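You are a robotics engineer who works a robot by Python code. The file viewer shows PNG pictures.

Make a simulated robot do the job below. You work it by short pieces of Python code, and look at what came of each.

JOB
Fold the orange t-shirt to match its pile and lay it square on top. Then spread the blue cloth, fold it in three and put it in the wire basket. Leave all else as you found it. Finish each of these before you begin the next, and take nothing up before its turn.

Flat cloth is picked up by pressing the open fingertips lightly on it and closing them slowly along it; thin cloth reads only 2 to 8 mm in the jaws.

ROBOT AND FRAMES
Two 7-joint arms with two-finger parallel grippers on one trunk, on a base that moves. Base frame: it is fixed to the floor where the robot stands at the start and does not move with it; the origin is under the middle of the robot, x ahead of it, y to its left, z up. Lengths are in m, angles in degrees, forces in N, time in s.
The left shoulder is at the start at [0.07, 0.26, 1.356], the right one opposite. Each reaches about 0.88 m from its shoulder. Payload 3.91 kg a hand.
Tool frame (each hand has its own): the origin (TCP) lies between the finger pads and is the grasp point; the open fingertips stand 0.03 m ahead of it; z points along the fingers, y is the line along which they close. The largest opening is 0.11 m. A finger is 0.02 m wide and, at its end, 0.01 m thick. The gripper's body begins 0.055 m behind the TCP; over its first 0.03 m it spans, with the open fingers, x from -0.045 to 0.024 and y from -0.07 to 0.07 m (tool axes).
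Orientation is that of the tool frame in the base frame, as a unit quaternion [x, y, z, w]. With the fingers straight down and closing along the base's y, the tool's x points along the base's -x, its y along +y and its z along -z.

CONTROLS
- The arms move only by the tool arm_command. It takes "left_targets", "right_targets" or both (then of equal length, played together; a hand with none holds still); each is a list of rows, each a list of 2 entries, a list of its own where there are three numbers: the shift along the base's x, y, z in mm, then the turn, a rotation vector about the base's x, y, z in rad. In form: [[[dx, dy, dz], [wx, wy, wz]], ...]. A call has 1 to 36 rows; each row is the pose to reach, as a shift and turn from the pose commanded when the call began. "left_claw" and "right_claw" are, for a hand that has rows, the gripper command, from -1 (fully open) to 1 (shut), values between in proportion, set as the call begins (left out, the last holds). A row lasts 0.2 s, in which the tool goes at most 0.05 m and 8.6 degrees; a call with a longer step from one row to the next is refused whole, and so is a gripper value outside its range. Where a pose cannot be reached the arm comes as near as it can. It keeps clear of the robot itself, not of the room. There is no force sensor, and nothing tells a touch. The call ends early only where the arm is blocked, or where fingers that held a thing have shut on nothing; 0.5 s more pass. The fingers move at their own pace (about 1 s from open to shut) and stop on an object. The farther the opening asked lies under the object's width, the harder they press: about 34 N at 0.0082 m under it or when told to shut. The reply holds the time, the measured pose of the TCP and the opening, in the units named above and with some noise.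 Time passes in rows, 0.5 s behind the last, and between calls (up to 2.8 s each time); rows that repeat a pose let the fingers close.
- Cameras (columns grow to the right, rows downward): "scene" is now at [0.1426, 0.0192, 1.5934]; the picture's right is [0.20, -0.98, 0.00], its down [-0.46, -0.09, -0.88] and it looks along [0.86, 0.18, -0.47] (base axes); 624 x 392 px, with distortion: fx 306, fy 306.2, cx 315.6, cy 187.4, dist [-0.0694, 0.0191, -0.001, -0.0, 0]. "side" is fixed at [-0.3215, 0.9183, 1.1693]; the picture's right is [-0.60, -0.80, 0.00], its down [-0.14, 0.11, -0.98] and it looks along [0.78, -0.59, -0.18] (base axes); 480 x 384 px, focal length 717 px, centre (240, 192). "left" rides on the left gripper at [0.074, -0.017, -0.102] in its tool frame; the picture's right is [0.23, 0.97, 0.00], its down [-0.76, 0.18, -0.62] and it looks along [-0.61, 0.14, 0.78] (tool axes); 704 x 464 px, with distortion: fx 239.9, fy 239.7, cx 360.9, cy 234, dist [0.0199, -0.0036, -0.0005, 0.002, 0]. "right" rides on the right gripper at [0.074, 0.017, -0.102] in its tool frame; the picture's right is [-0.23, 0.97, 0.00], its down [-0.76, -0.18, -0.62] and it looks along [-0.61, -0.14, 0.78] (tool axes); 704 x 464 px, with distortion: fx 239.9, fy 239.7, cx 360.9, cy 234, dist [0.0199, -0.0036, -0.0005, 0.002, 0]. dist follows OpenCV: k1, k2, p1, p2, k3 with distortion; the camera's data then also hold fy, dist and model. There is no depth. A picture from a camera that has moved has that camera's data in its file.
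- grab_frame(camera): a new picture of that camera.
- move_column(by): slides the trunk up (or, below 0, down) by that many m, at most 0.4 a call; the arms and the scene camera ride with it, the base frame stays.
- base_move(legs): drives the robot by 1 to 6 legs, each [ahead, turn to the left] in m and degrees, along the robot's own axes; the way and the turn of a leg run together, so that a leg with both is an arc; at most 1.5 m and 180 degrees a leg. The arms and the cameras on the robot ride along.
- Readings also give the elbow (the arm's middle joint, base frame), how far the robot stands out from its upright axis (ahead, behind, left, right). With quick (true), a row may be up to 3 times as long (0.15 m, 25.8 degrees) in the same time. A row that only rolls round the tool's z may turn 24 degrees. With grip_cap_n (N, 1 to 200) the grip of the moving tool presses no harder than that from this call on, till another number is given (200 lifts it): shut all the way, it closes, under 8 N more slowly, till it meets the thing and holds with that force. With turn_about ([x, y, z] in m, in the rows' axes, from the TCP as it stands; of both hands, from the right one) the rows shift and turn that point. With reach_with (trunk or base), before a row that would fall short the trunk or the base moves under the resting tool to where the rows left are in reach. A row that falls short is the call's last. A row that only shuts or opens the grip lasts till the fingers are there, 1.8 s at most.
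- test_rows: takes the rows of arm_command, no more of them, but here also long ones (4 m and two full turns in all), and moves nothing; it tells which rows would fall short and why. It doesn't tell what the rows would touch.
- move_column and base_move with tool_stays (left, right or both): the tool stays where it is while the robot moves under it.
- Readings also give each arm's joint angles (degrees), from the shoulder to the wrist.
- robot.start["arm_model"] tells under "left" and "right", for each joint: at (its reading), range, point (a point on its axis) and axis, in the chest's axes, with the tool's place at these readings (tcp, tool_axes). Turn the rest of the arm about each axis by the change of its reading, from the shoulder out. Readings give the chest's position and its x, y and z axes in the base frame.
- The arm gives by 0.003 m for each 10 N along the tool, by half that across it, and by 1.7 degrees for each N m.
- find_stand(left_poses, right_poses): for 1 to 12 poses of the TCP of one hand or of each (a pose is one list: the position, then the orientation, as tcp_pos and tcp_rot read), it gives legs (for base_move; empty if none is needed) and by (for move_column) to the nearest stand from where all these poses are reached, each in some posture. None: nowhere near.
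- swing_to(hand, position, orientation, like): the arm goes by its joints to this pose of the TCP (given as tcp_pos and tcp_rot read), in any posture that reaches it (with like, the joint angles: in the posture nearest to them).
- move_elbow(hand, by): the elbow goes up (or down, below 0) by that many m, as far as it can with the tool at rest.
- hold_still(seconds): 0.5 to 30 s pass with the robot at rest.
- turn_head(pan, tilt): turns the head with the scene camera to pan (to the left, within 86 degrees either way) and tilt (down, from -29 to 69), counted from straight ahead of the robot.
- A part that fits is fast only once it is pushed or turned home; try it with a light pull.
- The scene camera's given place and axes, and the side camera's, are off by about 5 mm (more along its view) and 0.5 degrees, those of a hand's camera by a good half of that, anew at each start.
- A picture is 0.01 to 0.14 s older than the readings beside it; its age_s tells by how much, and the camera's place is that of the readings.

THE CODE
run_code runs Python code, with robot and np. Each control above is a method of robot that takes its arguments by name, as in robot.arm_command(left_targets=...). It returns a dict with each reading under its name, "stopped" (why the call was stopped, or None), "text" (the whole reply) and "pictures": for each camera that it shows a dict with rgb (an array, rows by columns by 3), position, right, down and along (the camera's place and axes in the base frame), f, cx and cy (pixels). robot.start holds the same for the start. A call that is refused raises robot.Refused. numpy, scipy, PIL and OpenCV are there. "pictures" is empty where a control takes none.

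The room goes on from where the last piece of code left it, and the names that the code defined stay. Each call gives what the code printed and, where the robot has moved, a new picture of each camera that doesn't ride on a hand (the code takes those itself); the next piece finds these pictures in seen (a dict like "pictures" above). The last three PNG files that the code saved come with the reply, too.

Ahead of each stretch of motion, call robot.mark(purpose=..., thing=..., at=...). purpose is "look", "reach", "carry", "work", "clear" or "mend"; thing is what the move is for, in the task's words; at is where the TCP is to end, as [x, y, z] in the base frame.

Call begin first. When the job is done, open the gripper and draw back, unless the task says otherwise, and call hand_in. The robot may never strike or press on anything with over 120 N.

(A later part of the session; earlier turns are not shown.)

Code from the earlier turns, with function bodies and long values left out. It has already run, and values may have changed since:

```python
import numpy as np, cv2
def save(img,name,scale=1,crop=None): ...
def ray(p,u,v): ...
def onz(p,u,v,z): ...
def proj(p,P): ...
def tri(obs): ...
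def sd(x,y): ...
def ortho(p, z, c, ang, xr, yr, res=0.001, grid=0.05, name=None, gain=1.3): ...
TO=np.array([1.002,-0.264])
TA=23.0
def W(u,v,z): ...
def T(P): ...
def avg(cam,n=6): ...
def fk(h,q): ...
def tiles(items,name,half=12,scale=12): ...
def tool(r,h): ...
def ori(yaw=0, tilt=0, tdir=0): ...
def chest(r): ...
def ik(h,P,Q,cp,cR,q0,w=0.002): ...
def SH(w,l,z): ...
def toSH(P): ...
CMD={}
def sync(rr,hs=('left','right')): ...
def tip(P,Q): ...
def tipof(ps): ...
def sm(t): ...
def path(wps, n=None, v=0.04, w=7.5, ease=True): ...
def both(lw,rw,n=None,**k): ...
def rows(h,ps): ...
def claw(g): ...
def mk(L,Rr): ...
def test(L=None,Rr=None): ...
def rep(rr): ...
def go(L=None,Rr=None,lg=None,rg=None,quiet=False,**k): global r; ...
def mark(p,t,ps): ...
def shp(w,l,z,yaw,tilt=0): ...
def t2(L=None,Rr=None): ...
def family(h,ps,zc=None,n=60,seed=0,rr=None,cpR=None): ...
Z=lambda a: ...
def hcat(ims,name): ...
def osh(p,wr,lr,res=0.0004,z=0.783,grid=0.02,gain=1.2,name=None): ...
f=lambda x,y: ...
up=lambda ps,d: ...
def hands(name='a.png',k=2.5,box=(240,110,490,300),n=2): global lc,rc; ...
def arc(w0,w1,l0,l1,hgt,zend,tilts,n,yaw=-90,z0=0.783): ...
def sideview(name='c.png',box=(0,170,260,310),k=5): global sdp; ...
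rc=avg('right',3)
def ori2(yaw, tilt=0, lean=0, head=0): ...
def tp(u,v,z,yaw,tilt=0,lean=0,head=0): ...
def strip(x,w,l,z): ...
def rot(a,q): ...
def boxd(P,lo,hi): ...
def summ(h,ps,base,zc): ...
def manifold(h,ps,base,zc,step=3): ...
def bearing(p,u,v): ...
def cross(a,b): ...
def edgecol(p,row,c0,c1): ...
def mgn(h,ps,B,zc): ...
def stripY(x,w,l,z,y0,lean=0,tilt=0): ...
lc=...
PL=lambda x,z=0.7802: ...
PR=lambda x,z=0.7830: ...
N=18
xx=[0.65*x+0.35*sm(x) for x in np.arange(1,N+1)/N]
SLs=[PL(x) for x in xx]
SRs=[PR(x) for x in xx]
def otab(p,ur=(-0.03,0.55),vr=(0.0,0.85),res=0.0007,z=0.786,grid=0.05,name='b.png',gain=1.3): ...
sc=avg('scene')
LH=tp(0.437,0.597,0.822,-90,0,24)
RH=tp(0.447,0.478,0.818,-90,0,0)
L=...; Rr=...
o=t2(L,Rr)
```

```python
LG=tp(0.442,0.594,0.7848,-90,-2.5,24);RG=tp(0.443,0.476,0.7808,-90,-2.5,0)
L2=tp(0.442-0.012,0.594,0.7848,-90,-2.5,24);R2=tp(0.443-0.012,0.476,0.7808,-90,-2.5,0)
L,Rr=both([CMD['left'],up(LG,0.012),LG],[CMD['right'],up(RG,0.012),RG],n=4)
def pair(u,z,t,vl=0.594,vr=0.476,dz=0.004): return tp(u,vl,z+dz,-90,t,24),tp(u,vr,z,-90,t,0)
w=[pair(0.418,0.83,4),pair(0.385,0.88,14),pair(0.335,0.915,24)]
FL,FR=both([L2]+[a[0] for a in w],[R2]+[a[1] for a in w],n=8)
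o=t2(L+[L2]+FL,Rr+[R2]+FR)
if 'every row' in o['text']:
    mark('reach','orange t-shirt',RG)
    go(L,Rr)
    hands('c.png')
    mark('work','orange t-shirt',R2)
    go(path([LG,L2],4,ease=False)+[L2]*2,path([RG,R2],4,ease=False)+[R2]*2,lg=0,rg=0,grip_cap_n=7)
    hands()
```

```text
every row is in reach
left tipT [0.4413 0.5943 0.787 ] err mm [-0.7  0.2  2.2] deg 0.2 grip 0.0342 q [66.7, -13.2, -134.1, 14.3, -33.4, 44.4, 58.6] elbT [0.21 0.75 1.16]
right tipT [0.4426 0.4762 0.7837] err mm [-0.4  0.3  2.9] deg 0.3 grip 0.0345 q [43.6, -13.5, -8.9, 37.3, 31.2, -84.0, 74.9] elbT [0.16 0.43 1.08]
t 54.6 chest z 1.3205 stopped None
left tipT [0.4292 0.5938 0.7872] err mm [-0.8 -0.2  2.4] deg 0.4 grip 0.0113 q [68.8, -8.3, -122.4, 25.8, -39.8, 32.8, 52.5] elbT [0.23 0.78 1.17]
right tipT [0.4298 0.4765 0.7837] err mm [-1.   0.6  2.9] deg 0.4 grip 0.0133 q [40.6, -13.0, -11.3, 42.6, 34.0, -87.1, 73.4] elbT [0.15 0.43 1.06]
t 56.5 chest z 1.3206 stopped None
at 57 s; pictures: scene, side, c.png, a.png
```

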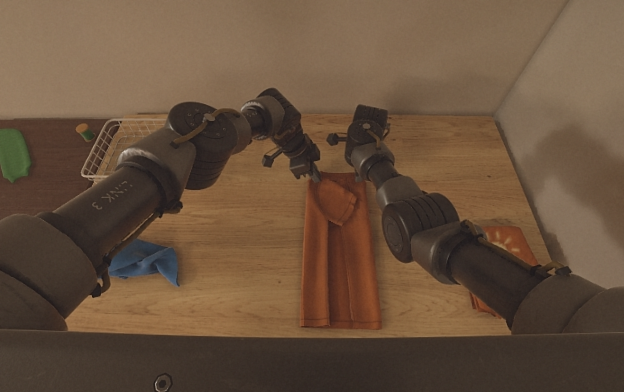

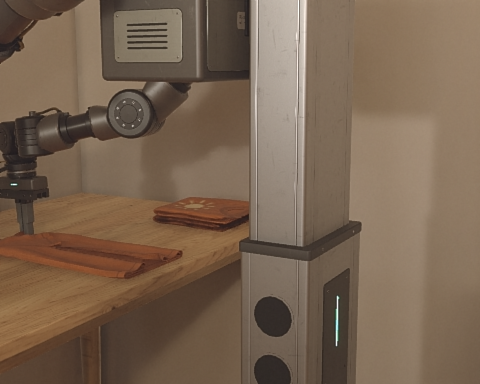

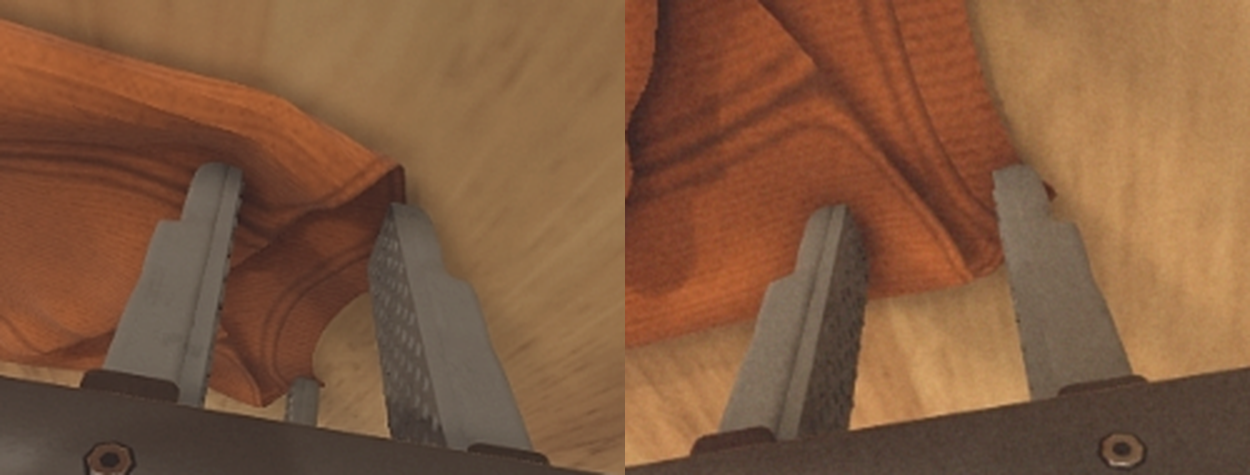

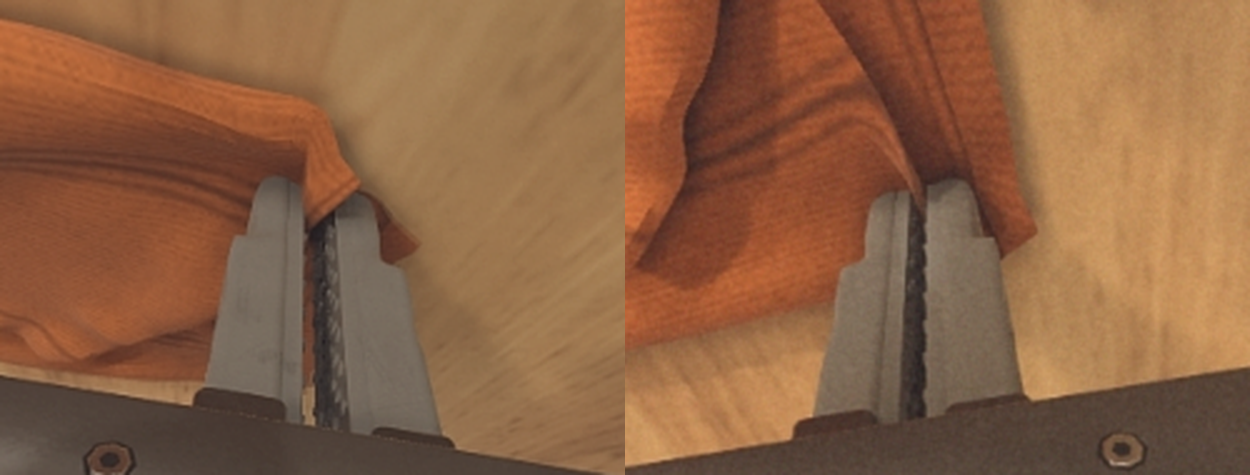

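```python
lc=avg('left',3);rc=avg('right',3)
hcat([otab(lc,(0.3,0.52),(0.42,0.68),0.0004,0.785,0.02,None,1.1),otab(rc,(0.3,0.52),(0.42,0.68),0.0004,0.785,0.02,None)],'b.png')
hands(k=5,box=(300,130,430,260),n=3)
g=robot.grab_frame(camera='right');print({k:v for k,v in g.items() if k not in('pictures','rgb')})
```

```text
{'stopped': None, 'text': 'taken', 'taken': ''}
at 57 s; pictures: b.png, a.png
```

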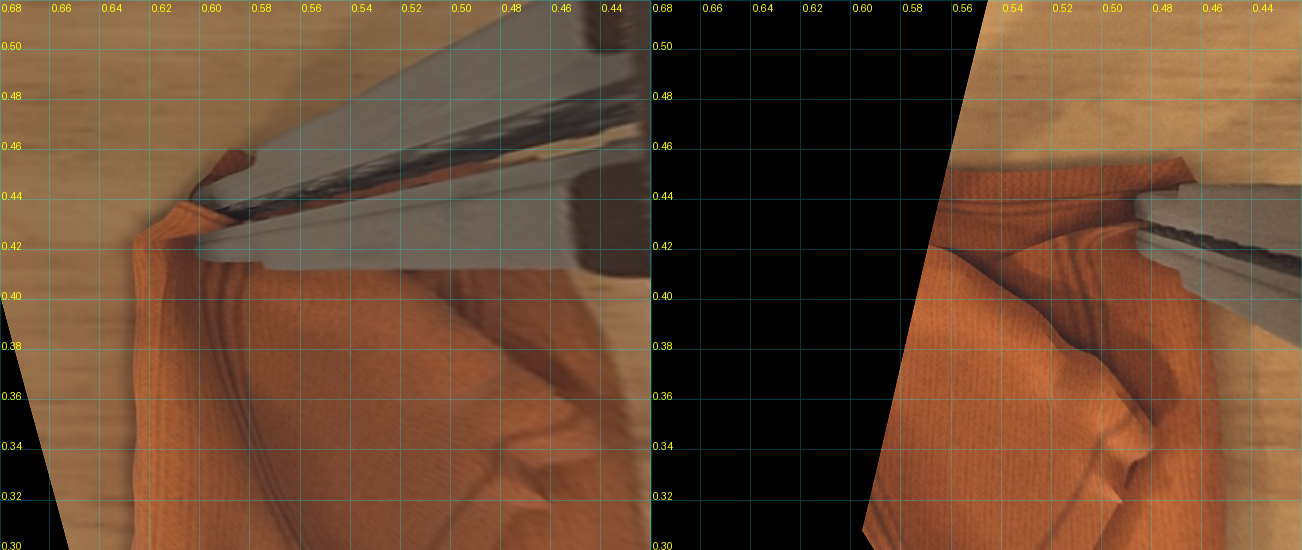

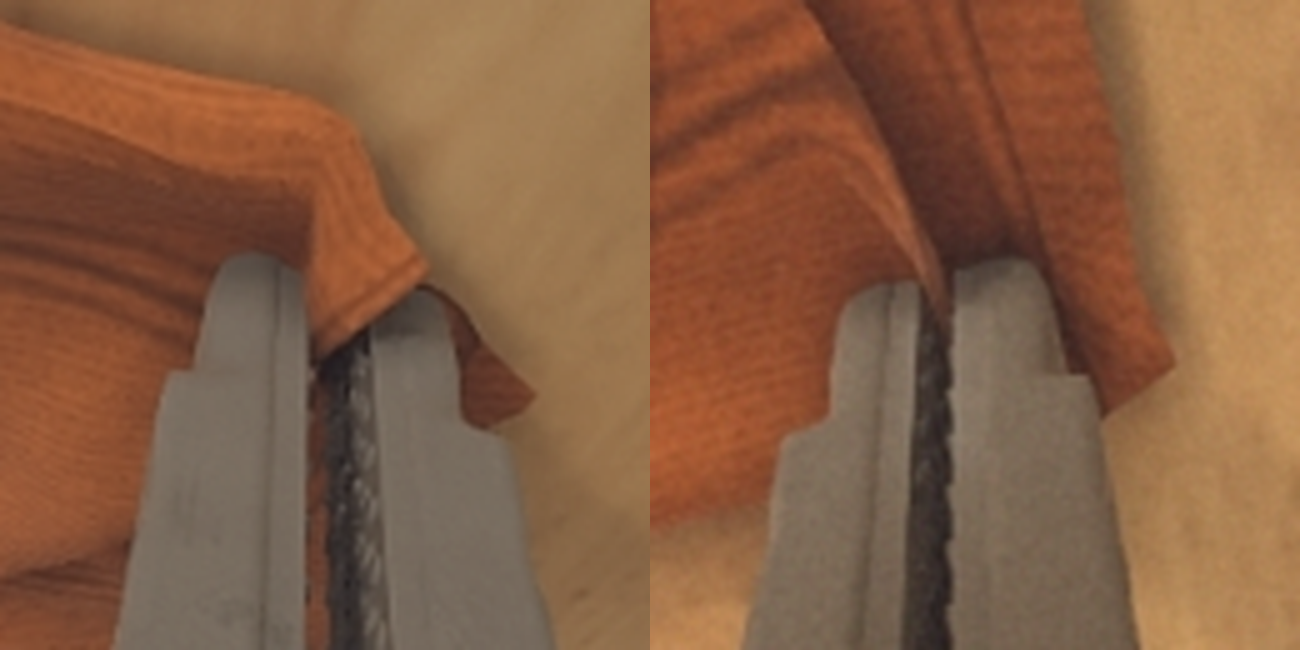

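```python
mark('work','orange t-shirt',FR[-1])
go(FL,FR,grip_cap_n=20)
hands(k=1.3,box=(100,0,620,330))
sideview(box=(0,130,260,310),k=4)
sc=avg('scene');save(np.clip(sc['rgb']*1.4,0,255).astype(np.uint8),'b.png',4,(230,100,450,340))
```

```text
left tipT [0.3349 0.5944 0.9197] err mm [-0.   0.3  0.8] deg 0.3 grip 0.0043 q [79.2, 17.4, -107.3, 105.7, -42.4, -34.2, 69.2] elbT [0.25 0.94 1.24]
right tipT [0.3344 0.4756 0.9152] err mm [-0.4 -0.4  0.3] deg 0.4 grip 0.0023 q [30.0, 15.9, -59.0, 111.4, 51.1, -107.5, 99.6] elbT [0.09 0.26 1.01]
t 59.5 chest z 1.3209 stopped None
at 60 s; pictures: scene, side, a.png, c.png, b.png
```

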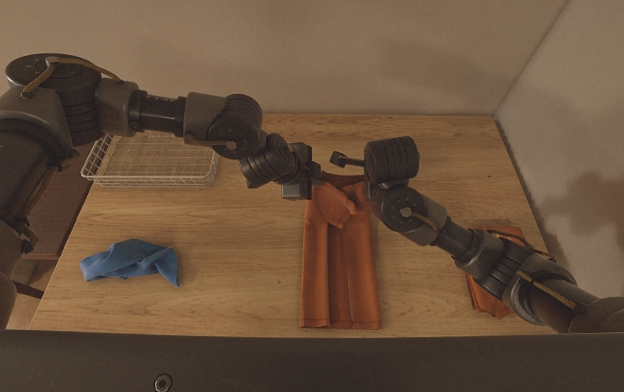

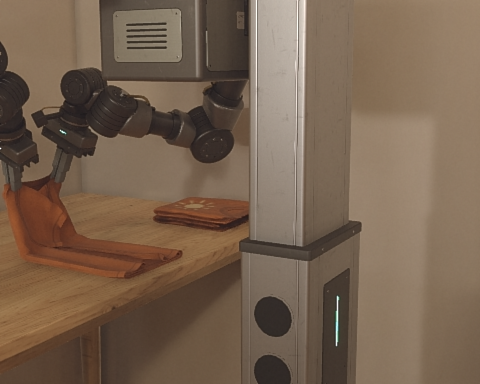

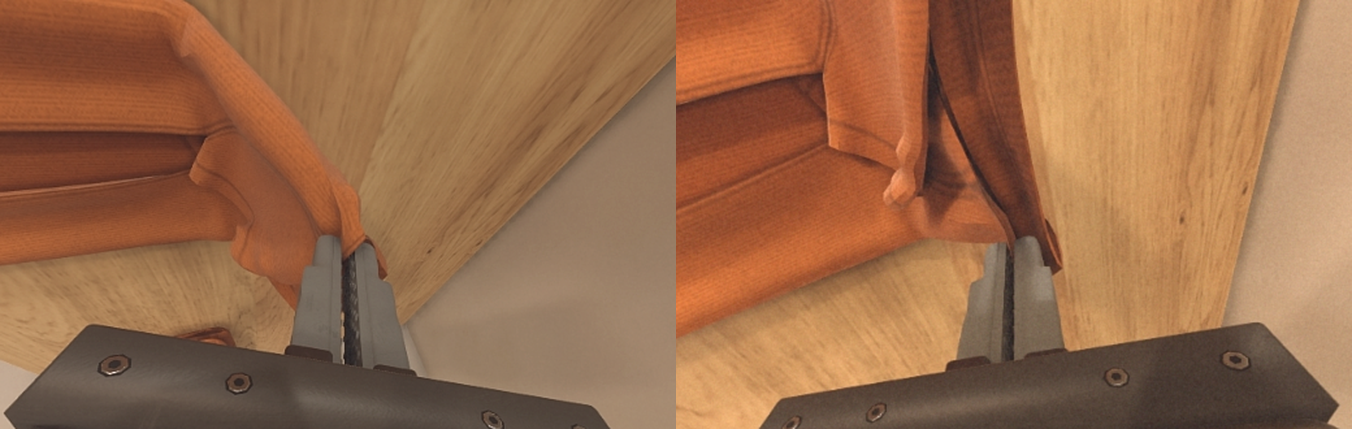

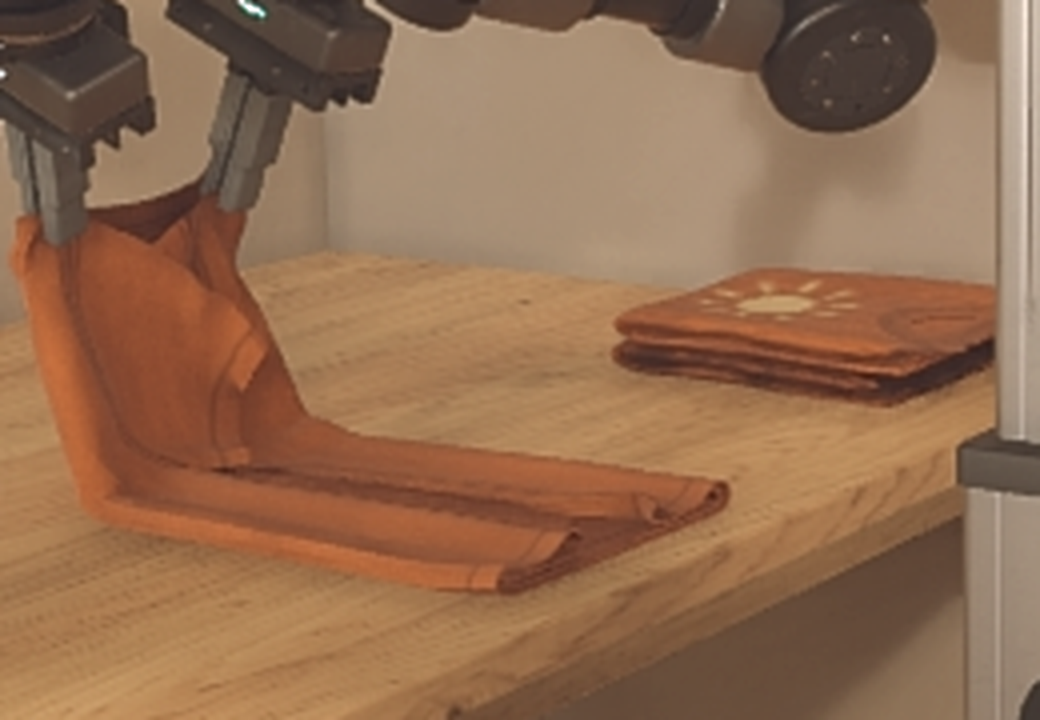

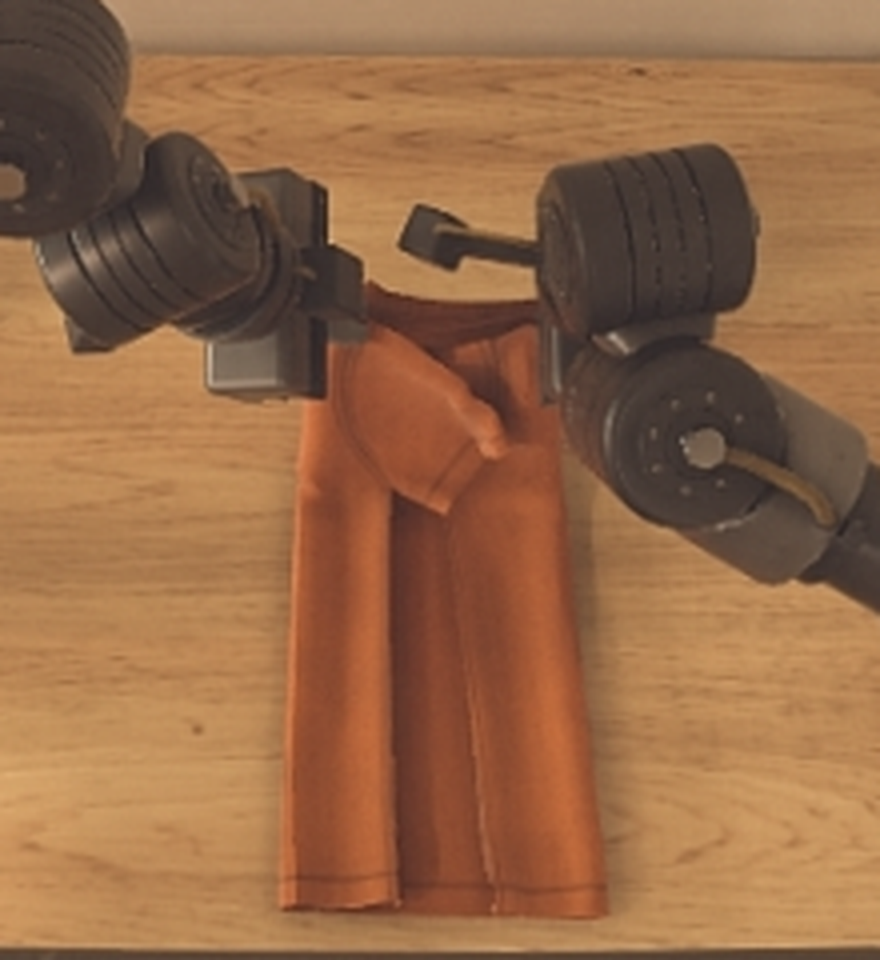

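```python
mark('work','orange t-shirt',pair(0.075,0.81,42)[1])
r=robot.base_move(legs=[[-0.135,0]]);sync(r);rep(r)
x,y,h=r['robot x, y, heading']; print(T([x,y,0]),h-TA)
w=[pair(0.15,0.893,33),pair(0.105,0.85,40),pair(0.082,0.815,42)]
FL,FR=both([CMD['left']]+[a[0] for a in w],[CMD['right']]+[a[1] for a in w],n=8)
o=t2(FL,FR)
if 'every row' in o['text']:
    go(FL,FR)
    hands(k=1.3,box=(100,0,620,330))
    sideview(box=(0,160,260,310),k=5)
    sc=avg('scene');otab(sc,(-0.03,0.35),(0.3,0.75),0.0005,0.79,0.02)
```

```text
left tipT [0.2028 0.5913 0.9179] err mm [0. 0. 0.] deg 0.0 grip 0.0043 q [79.2, 17.3, -107.3, 105.6, -42.5, -34.0, 69.2] elbT [0.11 0.94 1.24]
right tipT [0.2018 0.4729 0.9138] err mm [0. 0. 0.] deg 0.0 grip 0.0023 q [30.1, 15.8, -59.0, 111.3, 51.1, -107.5, 99.5] elbT [-0.05  0.26  1.01]
t 61.5 chest z 1.3208 stopped None
[-0.31948305  0.59840203  0.        ] 0.10000000000000142
right hand would fall short: row 7, 8 (row 7: joint 3, 7 at its end (1 is at the shoulder); short by 0.018 m and 1.0 degrees; another posture of the arm reaches the last pose; with reach_with the robot looks for a place from which the rows are in reach)
at 62 s; pictures: scene, side
```

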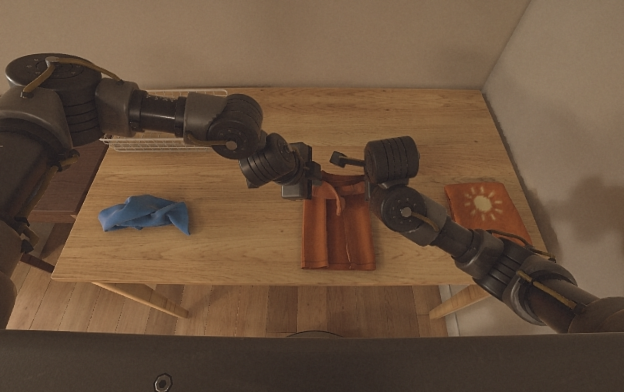

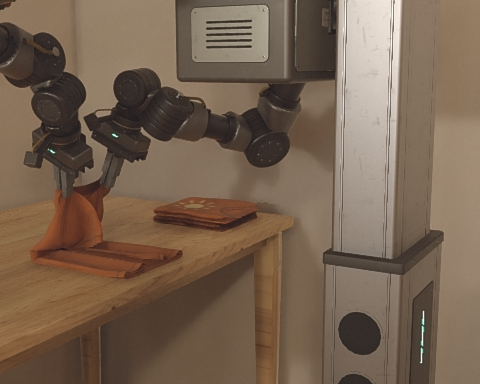

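```python
hands(k=1.3,box=(100,0,620,330))
sideview(box=(0,150,260,310),k=5)
sc=avg('scene');save(np.clip(sc['rgb']*1.4,0,255).astype(np.uint8),'b.png',7,(270,150,410,285))
for ts in[(28,32,34),(26,28,28),(25,24,22)]:
    w=[pair(0.15,0.893,ts[0]),pair(0.105,0.85,ts[1]),pair(0.082,0.815,ts[2])]
    FL,FR=both([CMD['left']]+[a[0] for a in w],[CMD['right']]+[a[1] for a in w],n=8)
    o=t2(FL,FR)
```

```text
every row is in reach
every row is in reach
every row is in reach
at 64 s; pictures: scene, side, a.png, c.png, b.png
```

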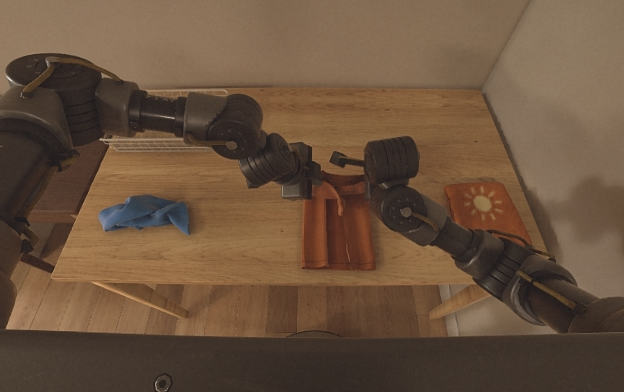

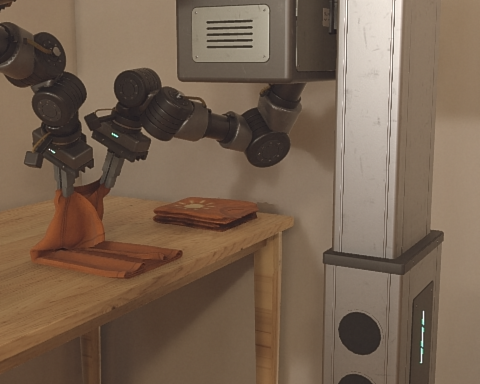

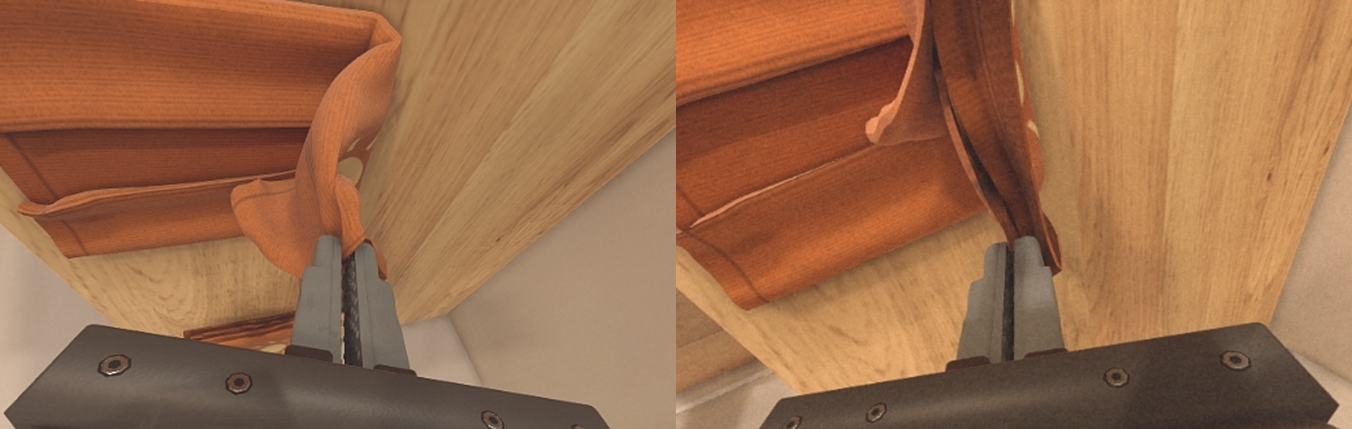

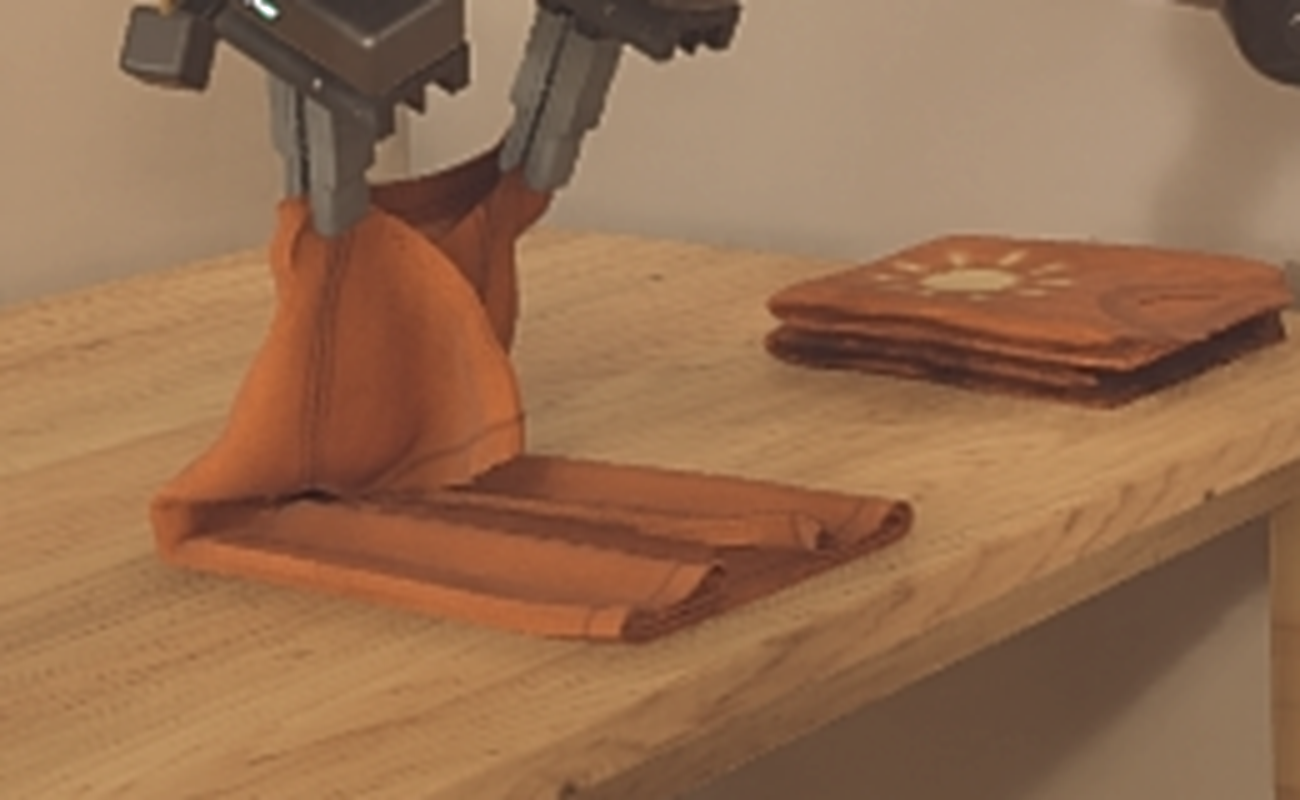

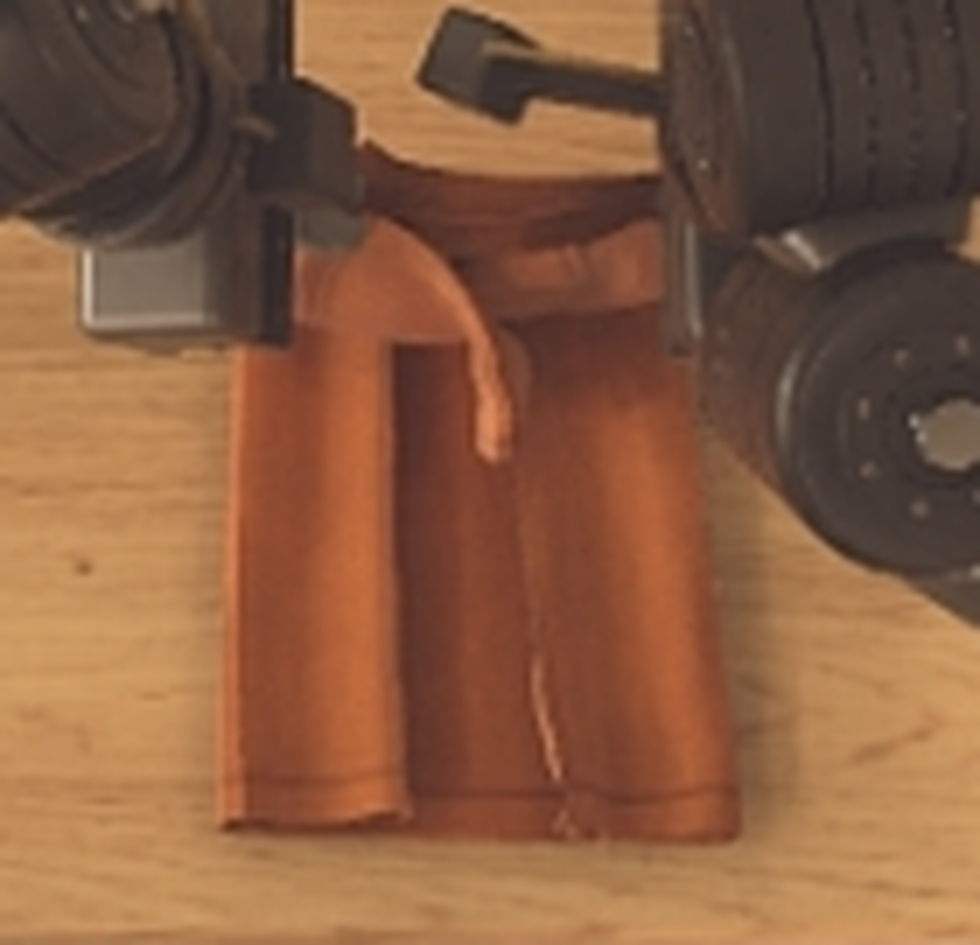

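```python
def pr(u,z,t,dv=0): return pair(u,z,t,0.594+dv,0.476+dv)
w=[pr(0.17,0.91,26,-0.022),pr(0.135,0.882,29,-0.024),pr(0.10,0.84,32,-0.008),pr(0.082,0.815,34,0.002)]
FL,FR=both([CMD['left']]+[a[0] for a in w],[CMD['right']]+[a[1] for a in w],n=10)
o=t2(FL,FR)
if 'every row' in o['text']:
    go(FL,FR)
    hands(k=1.3,box=(100,0,620,330))
    sideview(box=(0,160,260,310),k=5)
    sc=avg('scene');otab(sc,(-0.03,0.35),(0.3,0.75),0.0005,0.79,0.02)
```

```text
every row is in reach
left tipT [0.0795 0.5965 0.8206] err mm [-2.6  0.4  1.6] deg 0.2 grip 0.0043 q [63.5, 15.5, -129.7, 113.7, 5.4, -64.9, 36.1] elbT [0.08 0.94 1.14]
right tipT [0.0798 0.478  0.8163] err mm [-2.2 -0.1  1.3] deg 0.2 grip 0.0023 q [44.8, 27.6, -113.8, 118.6, 35.5, -88.7, 165.4] elbT [-0.01  0.19  1.06]
t 66.7 chest z 1.3208 stopped None
at 67 s; pictures: scene, side, a.png, c.png, b.png
```

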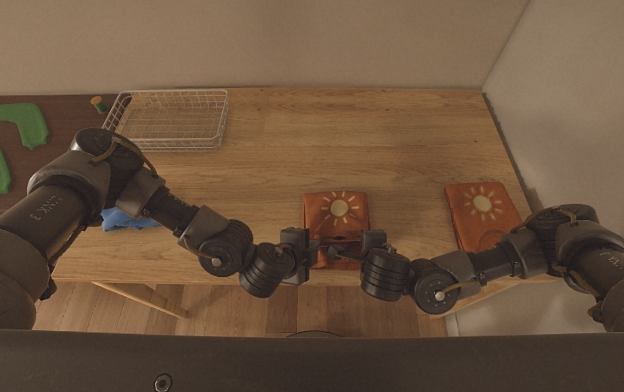

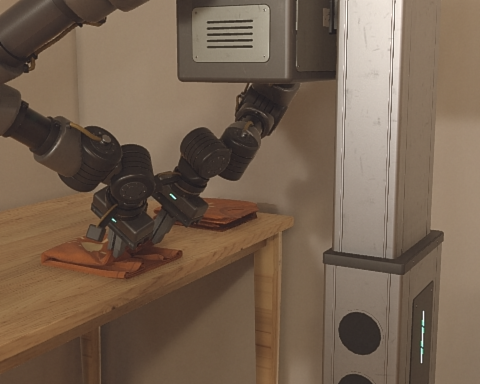

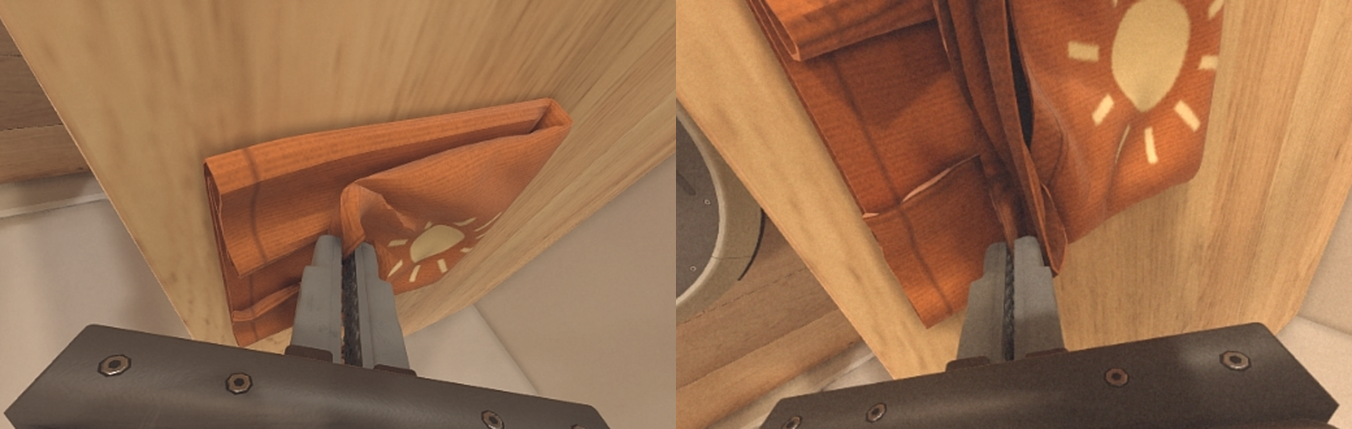

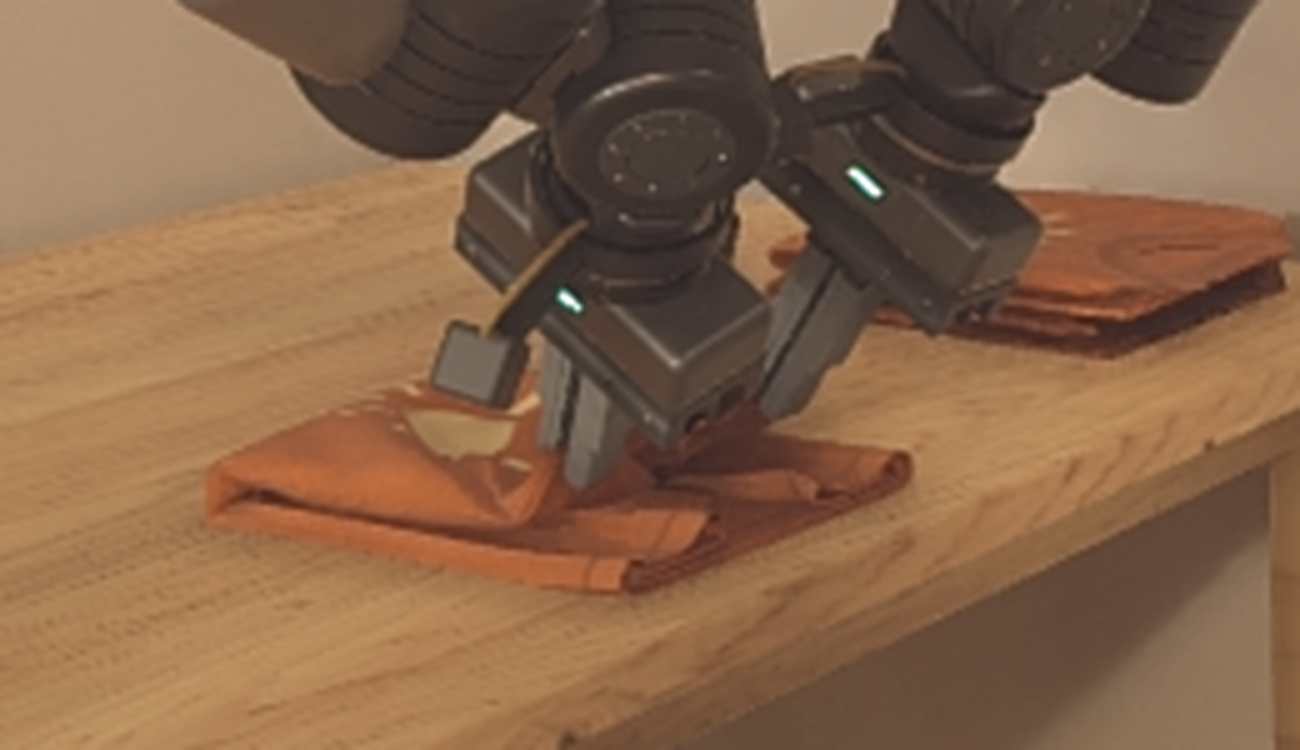

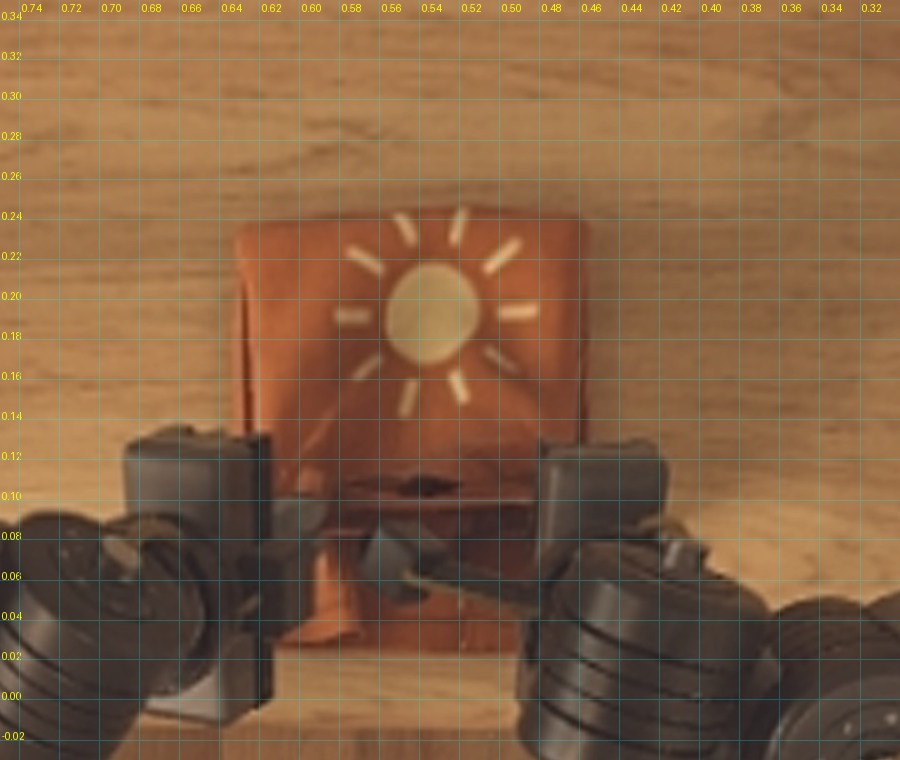

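```python
w=[pr(0.052,0.812,33,0.003)]
FL,FR=both([CMD['left']]+[a[0] for a in w],[CMD['right']]+[a[1] for a in w],n=4)
o=t2(FL,FR)
if 'every row' in o['text']:
    go(FL,FR)
    hands(k=1.3,box=(100,0,620,330))
    sideview(box=(0,160,260,310),k=5)
    sc=avg('scene');otab(sc,(-0.03,0.35),(0.3,0.75),0.0005,0.79,0.02)
```

```text
every row is in reach
left tipT [0.0495 0.5978 0.8171] err mm [-2.6  0.8  1. ] deg 0.3 grip 0.0043 q [58.1, 17.1, -129.2, 116.3, 15.7, -68.1, 23.5] elbT [0.06 0.95 1.11]
right tipT [0.0497 0.4792 0.813 ] err mm [-2.3  0.2  0.9] deg 0.2 grip 0.0023 q [53.3, 21.8, -131.6, 120.8, 45.7, -91.9, 172.4] elbT [0.03 0.22 1.09]
t 68.2 chest z 1.3201 stopped None
at 68 s; pictures: scene, side, a.png, c.png, b.png
```

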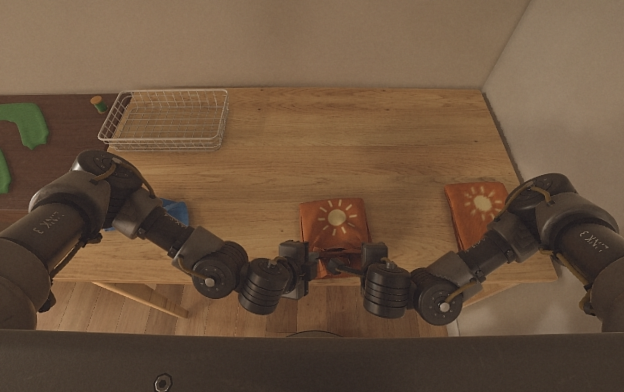

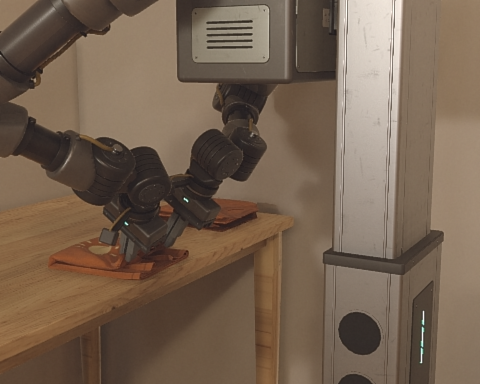

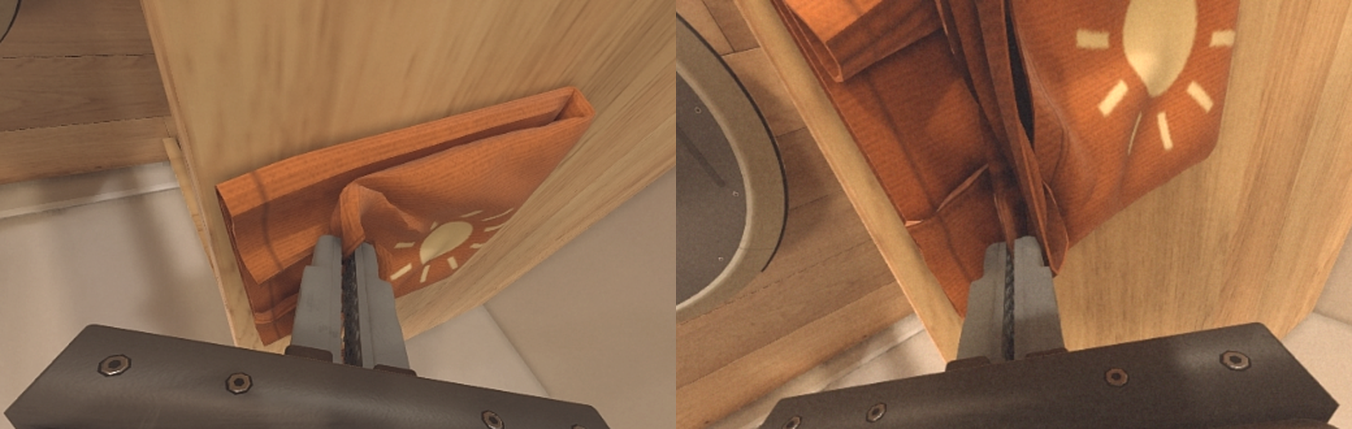

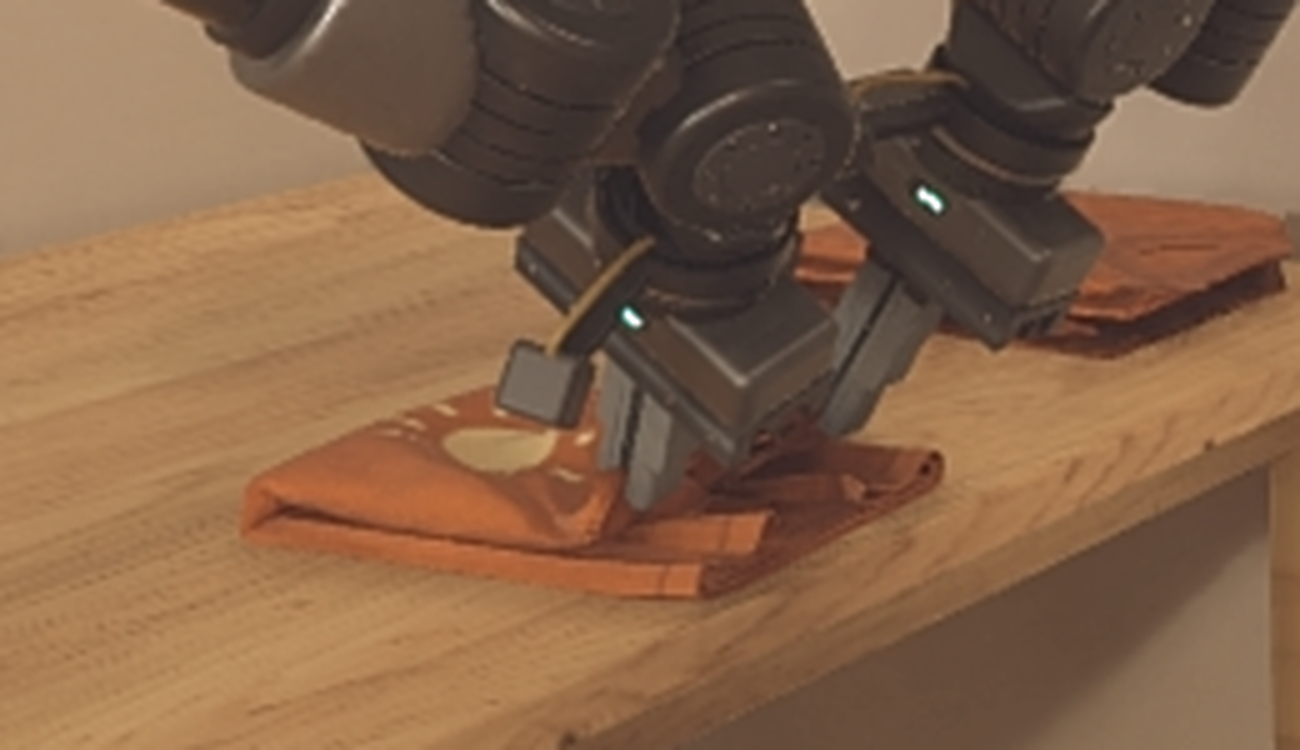

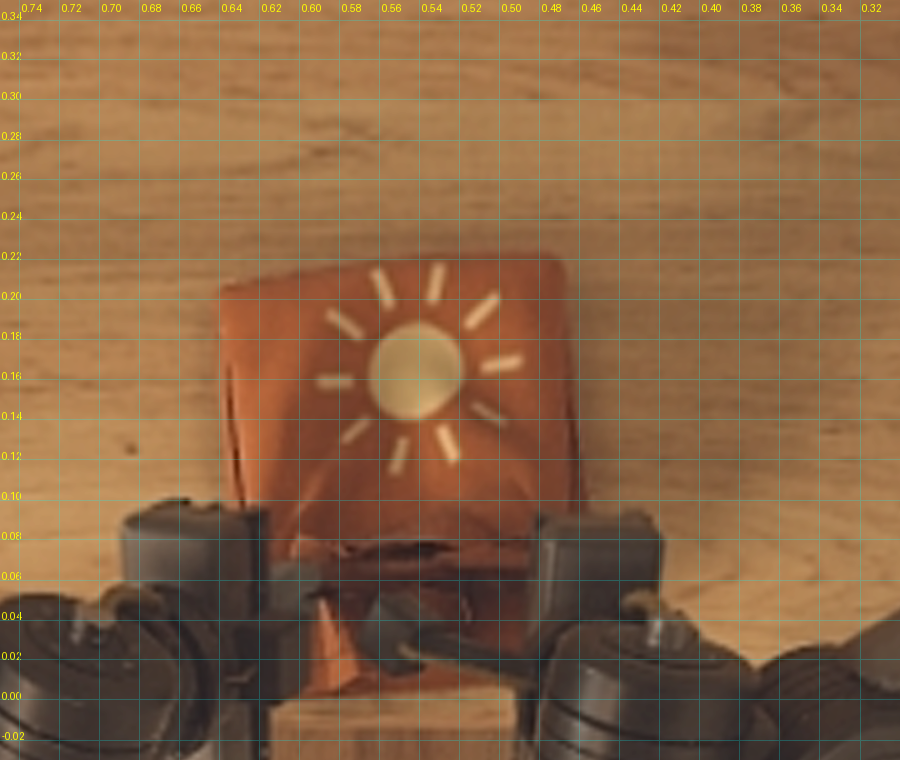

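```python
for B in[(-0.365,0.598,0),(-0.45,0.598,0)]:
  for zc in (1.32,1.2):
    for th in(55,70,85):
        print(B,zc,th,'R',summ('right',tp(-0.01,0.48,0.785,-90,th,0),B,zc),'\n      L',summ('left',tp(-0.01,0.59,0.785,-90,th,24),B,zc))
```

```text
(-0.365, 0.598, 0) 1.32 55 R  dn m30 c60 [-21, 9, -50, 109, 53, -26, 84] vmin0.25; out m7 c41 [53, 9, -137, 110, -29, -108, -106] vmin0.26; 
      L  dn m40 c76 [-3, 17, -74, 103, 43, -30, -69] vmin0.76; out m30 c78 [6, 19, -88, 102, 53, -34, -63] vmin0.76;
(-0.365, 0.598, 0) 1.32 70 R  dn m32 c61 [-22, 9, -51, 98, 51, -3, 93] vmin0.26; out m2 c76 [-2, 17, -86, 93, 82, -18, 104] vmin0.26; 
      L  dn m37 c70 [-8, 14, -70, 94, 44, -7, -75] vmin0.77; out m27 c74 [1, 16, -85, 92, 56, -12, -68] vmin0.91;
(-0.365, 0.598, 0) 1.32 85 R  dn m29 c54 [-21, 6, -50, 84, 53, 20, 102] vmin0.29; 
      L  dn m33 c61 [-9, 10, -68, 80, 47, 15, -75] vmin0.77; out m22 c64 [-1, 12, -85, 77, 62, 7, -66] vmin0.89;
(-0.365, 0.598, 0) 1.2 55 R none 
      L  dn m17 c64 [-7, 12, -69, 126, 55, -45, -98] vmin0.77; out m11 c45 [62, 4, -126, 126, -47, -104, 81] vmin0.82;
(-0.365, 0.598, 0) 1.2 70 R  dn m19 c62 [-23, 10, -57, 124, 60, -15, 71] vmin0.26; 
      L  dn m25 c74 [-6, 16, -76, 119, 55, -24, -93] vmin0.78; out m12 c77 [6, 17, -93, 118, 71, -27, -90] vmin0.94;
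(-0.365, 0.598, 0) 1.2 85 R  dn m30 c60 [-28, 9, -48, 114, 47, 7, 81] vmin0.25; 
      L  dn m34 c72 [-13, 15, -68, 110, 44, -1, -93] vmin0.77; out m17 c77 [3, 18, -91, 108, 67, -7, -87] vmin0.93;
(-0.45, 0.598, 0) 1.32 55 R  dn m32 c61 [-8, 9, -50, 102, 51, -34, 90] vmin0.25; out m19 c35 [56, 10, -126, 101, -60, -95, -84] vmin0.24; 
      L  dn m41 c71 [16, 19, -84, 96, 40, -38, -50] vmin0.78; out m42 c70 [18, 19, -87, 96, 42, -38, -48] vmin0.89;
(-0.45, 0.598, 0) 1.32 70 R  dn m31 c63 [-9, 10, -54, 93, 53, -12, 98] vmin0.26; out m7 c76 [8, 17, -86, 88, 76, -27, 111] vmin0.26; 
      L  dn m37 c71 [7, 15, -76, 87, 45, -15, -63] vmin0.77; out m31 c73 [13, 16, -88, 86, 52, -19, -57] vmin0.88;
(-0.45, 0.598, 0) 1.32 85 R  dn m28 c53 [-10, 6, -50, 78, 52, 12, 105] vmin0.29; out m2 c64 [7, 12, -89, 70, 82, -10, 122] vmin0.29; 
      L  dn m32 c60 [3, 10, -73, 73, 49, 7, -65] vmin0.77; out m23 c61 [10, 11, -88, 71, 60, 0, -57] vmin0.87;
(-0.45, 0.598, 0) 1.2 55 R  dn m18 c33 [-10, -1, -45, 125, 66, -45, 54] vmin0.20; out m12 c66 [71, 17, -134, 126, 0, -103, -138] vmin0.20; 
      L  dn m25 c64 [17, 18, -81, 118, 52, -55, -71] vmin0.78; out m26 c62 [22, 19, -87, 118, 57, -56, -69] vmin0.78;
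(-0.45, 0.598, 0) 1.2 70 R  dn m25 c58 [-12, 8, -51, 118, 57, -25, 75] vmin0.26; 
      L  dn m31 c77 [9, 17, -77, 112, 52, -32, -80] vmin0.79; out m22 c79 [17, 19, -89, 112, 62, -35, -76] vmin0.78;
(-0.45, 0.598, 0) 1.2 85 R  dn m32 c61 [-14, 9, -50, 109, 51, -2, 85] vmin0.25; 
      L  dn m37 c72 [0, 15, -68, 104, 44, -9, -84] vmin0.78; out m23 c77 [12, 17, -86, 102, 60, -14, -78] vmin0.93;
at 68 s; pictures: none, as the robot has not moved
```

```python
mark('work','orange t-shirt',pr(0.005,0.812,33)[1])
r=robot.base_move(legs=[[-0.045,0]]);sync(r);rep(r)
x,y,h=r['robot x, y, heading']; print(T([x,y,0]),h-TA)
hands(k=1.3,box=(100,0,620,330))
sideview(box=(0,160,260,310),k=5)
sc=avg('scene');otab(sc,(-0.08,0.3),(0.3,0.75),0.0005,0.785,0.02)
```

```text
left tipT [0.005  0.5975 0.8167] err mm [0. 0. 0.] deg 0.0 grip 0.0043 q [58.1, 17.0, -129.1, 116.3, 15.6, -68.2, 23.6] elbT [0.01 0.95 1.11]
right tipT [0.0053 0.4793 0.8124] err mm [0. 0. 0.] deg 0.0 grip 0.0023 q [53.2, 21.9, -131.4, 120.8, 45.6, -91.9, 172.3] elbT [-0.02  0.22  1.09]
t 69.8 chest z 1.3201 stopped None
[-0.36082517  0.60030713  0.        ] -0.10000000000000142
at 70 s; pictures: scene, side, a.png, c.png, b.png
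```

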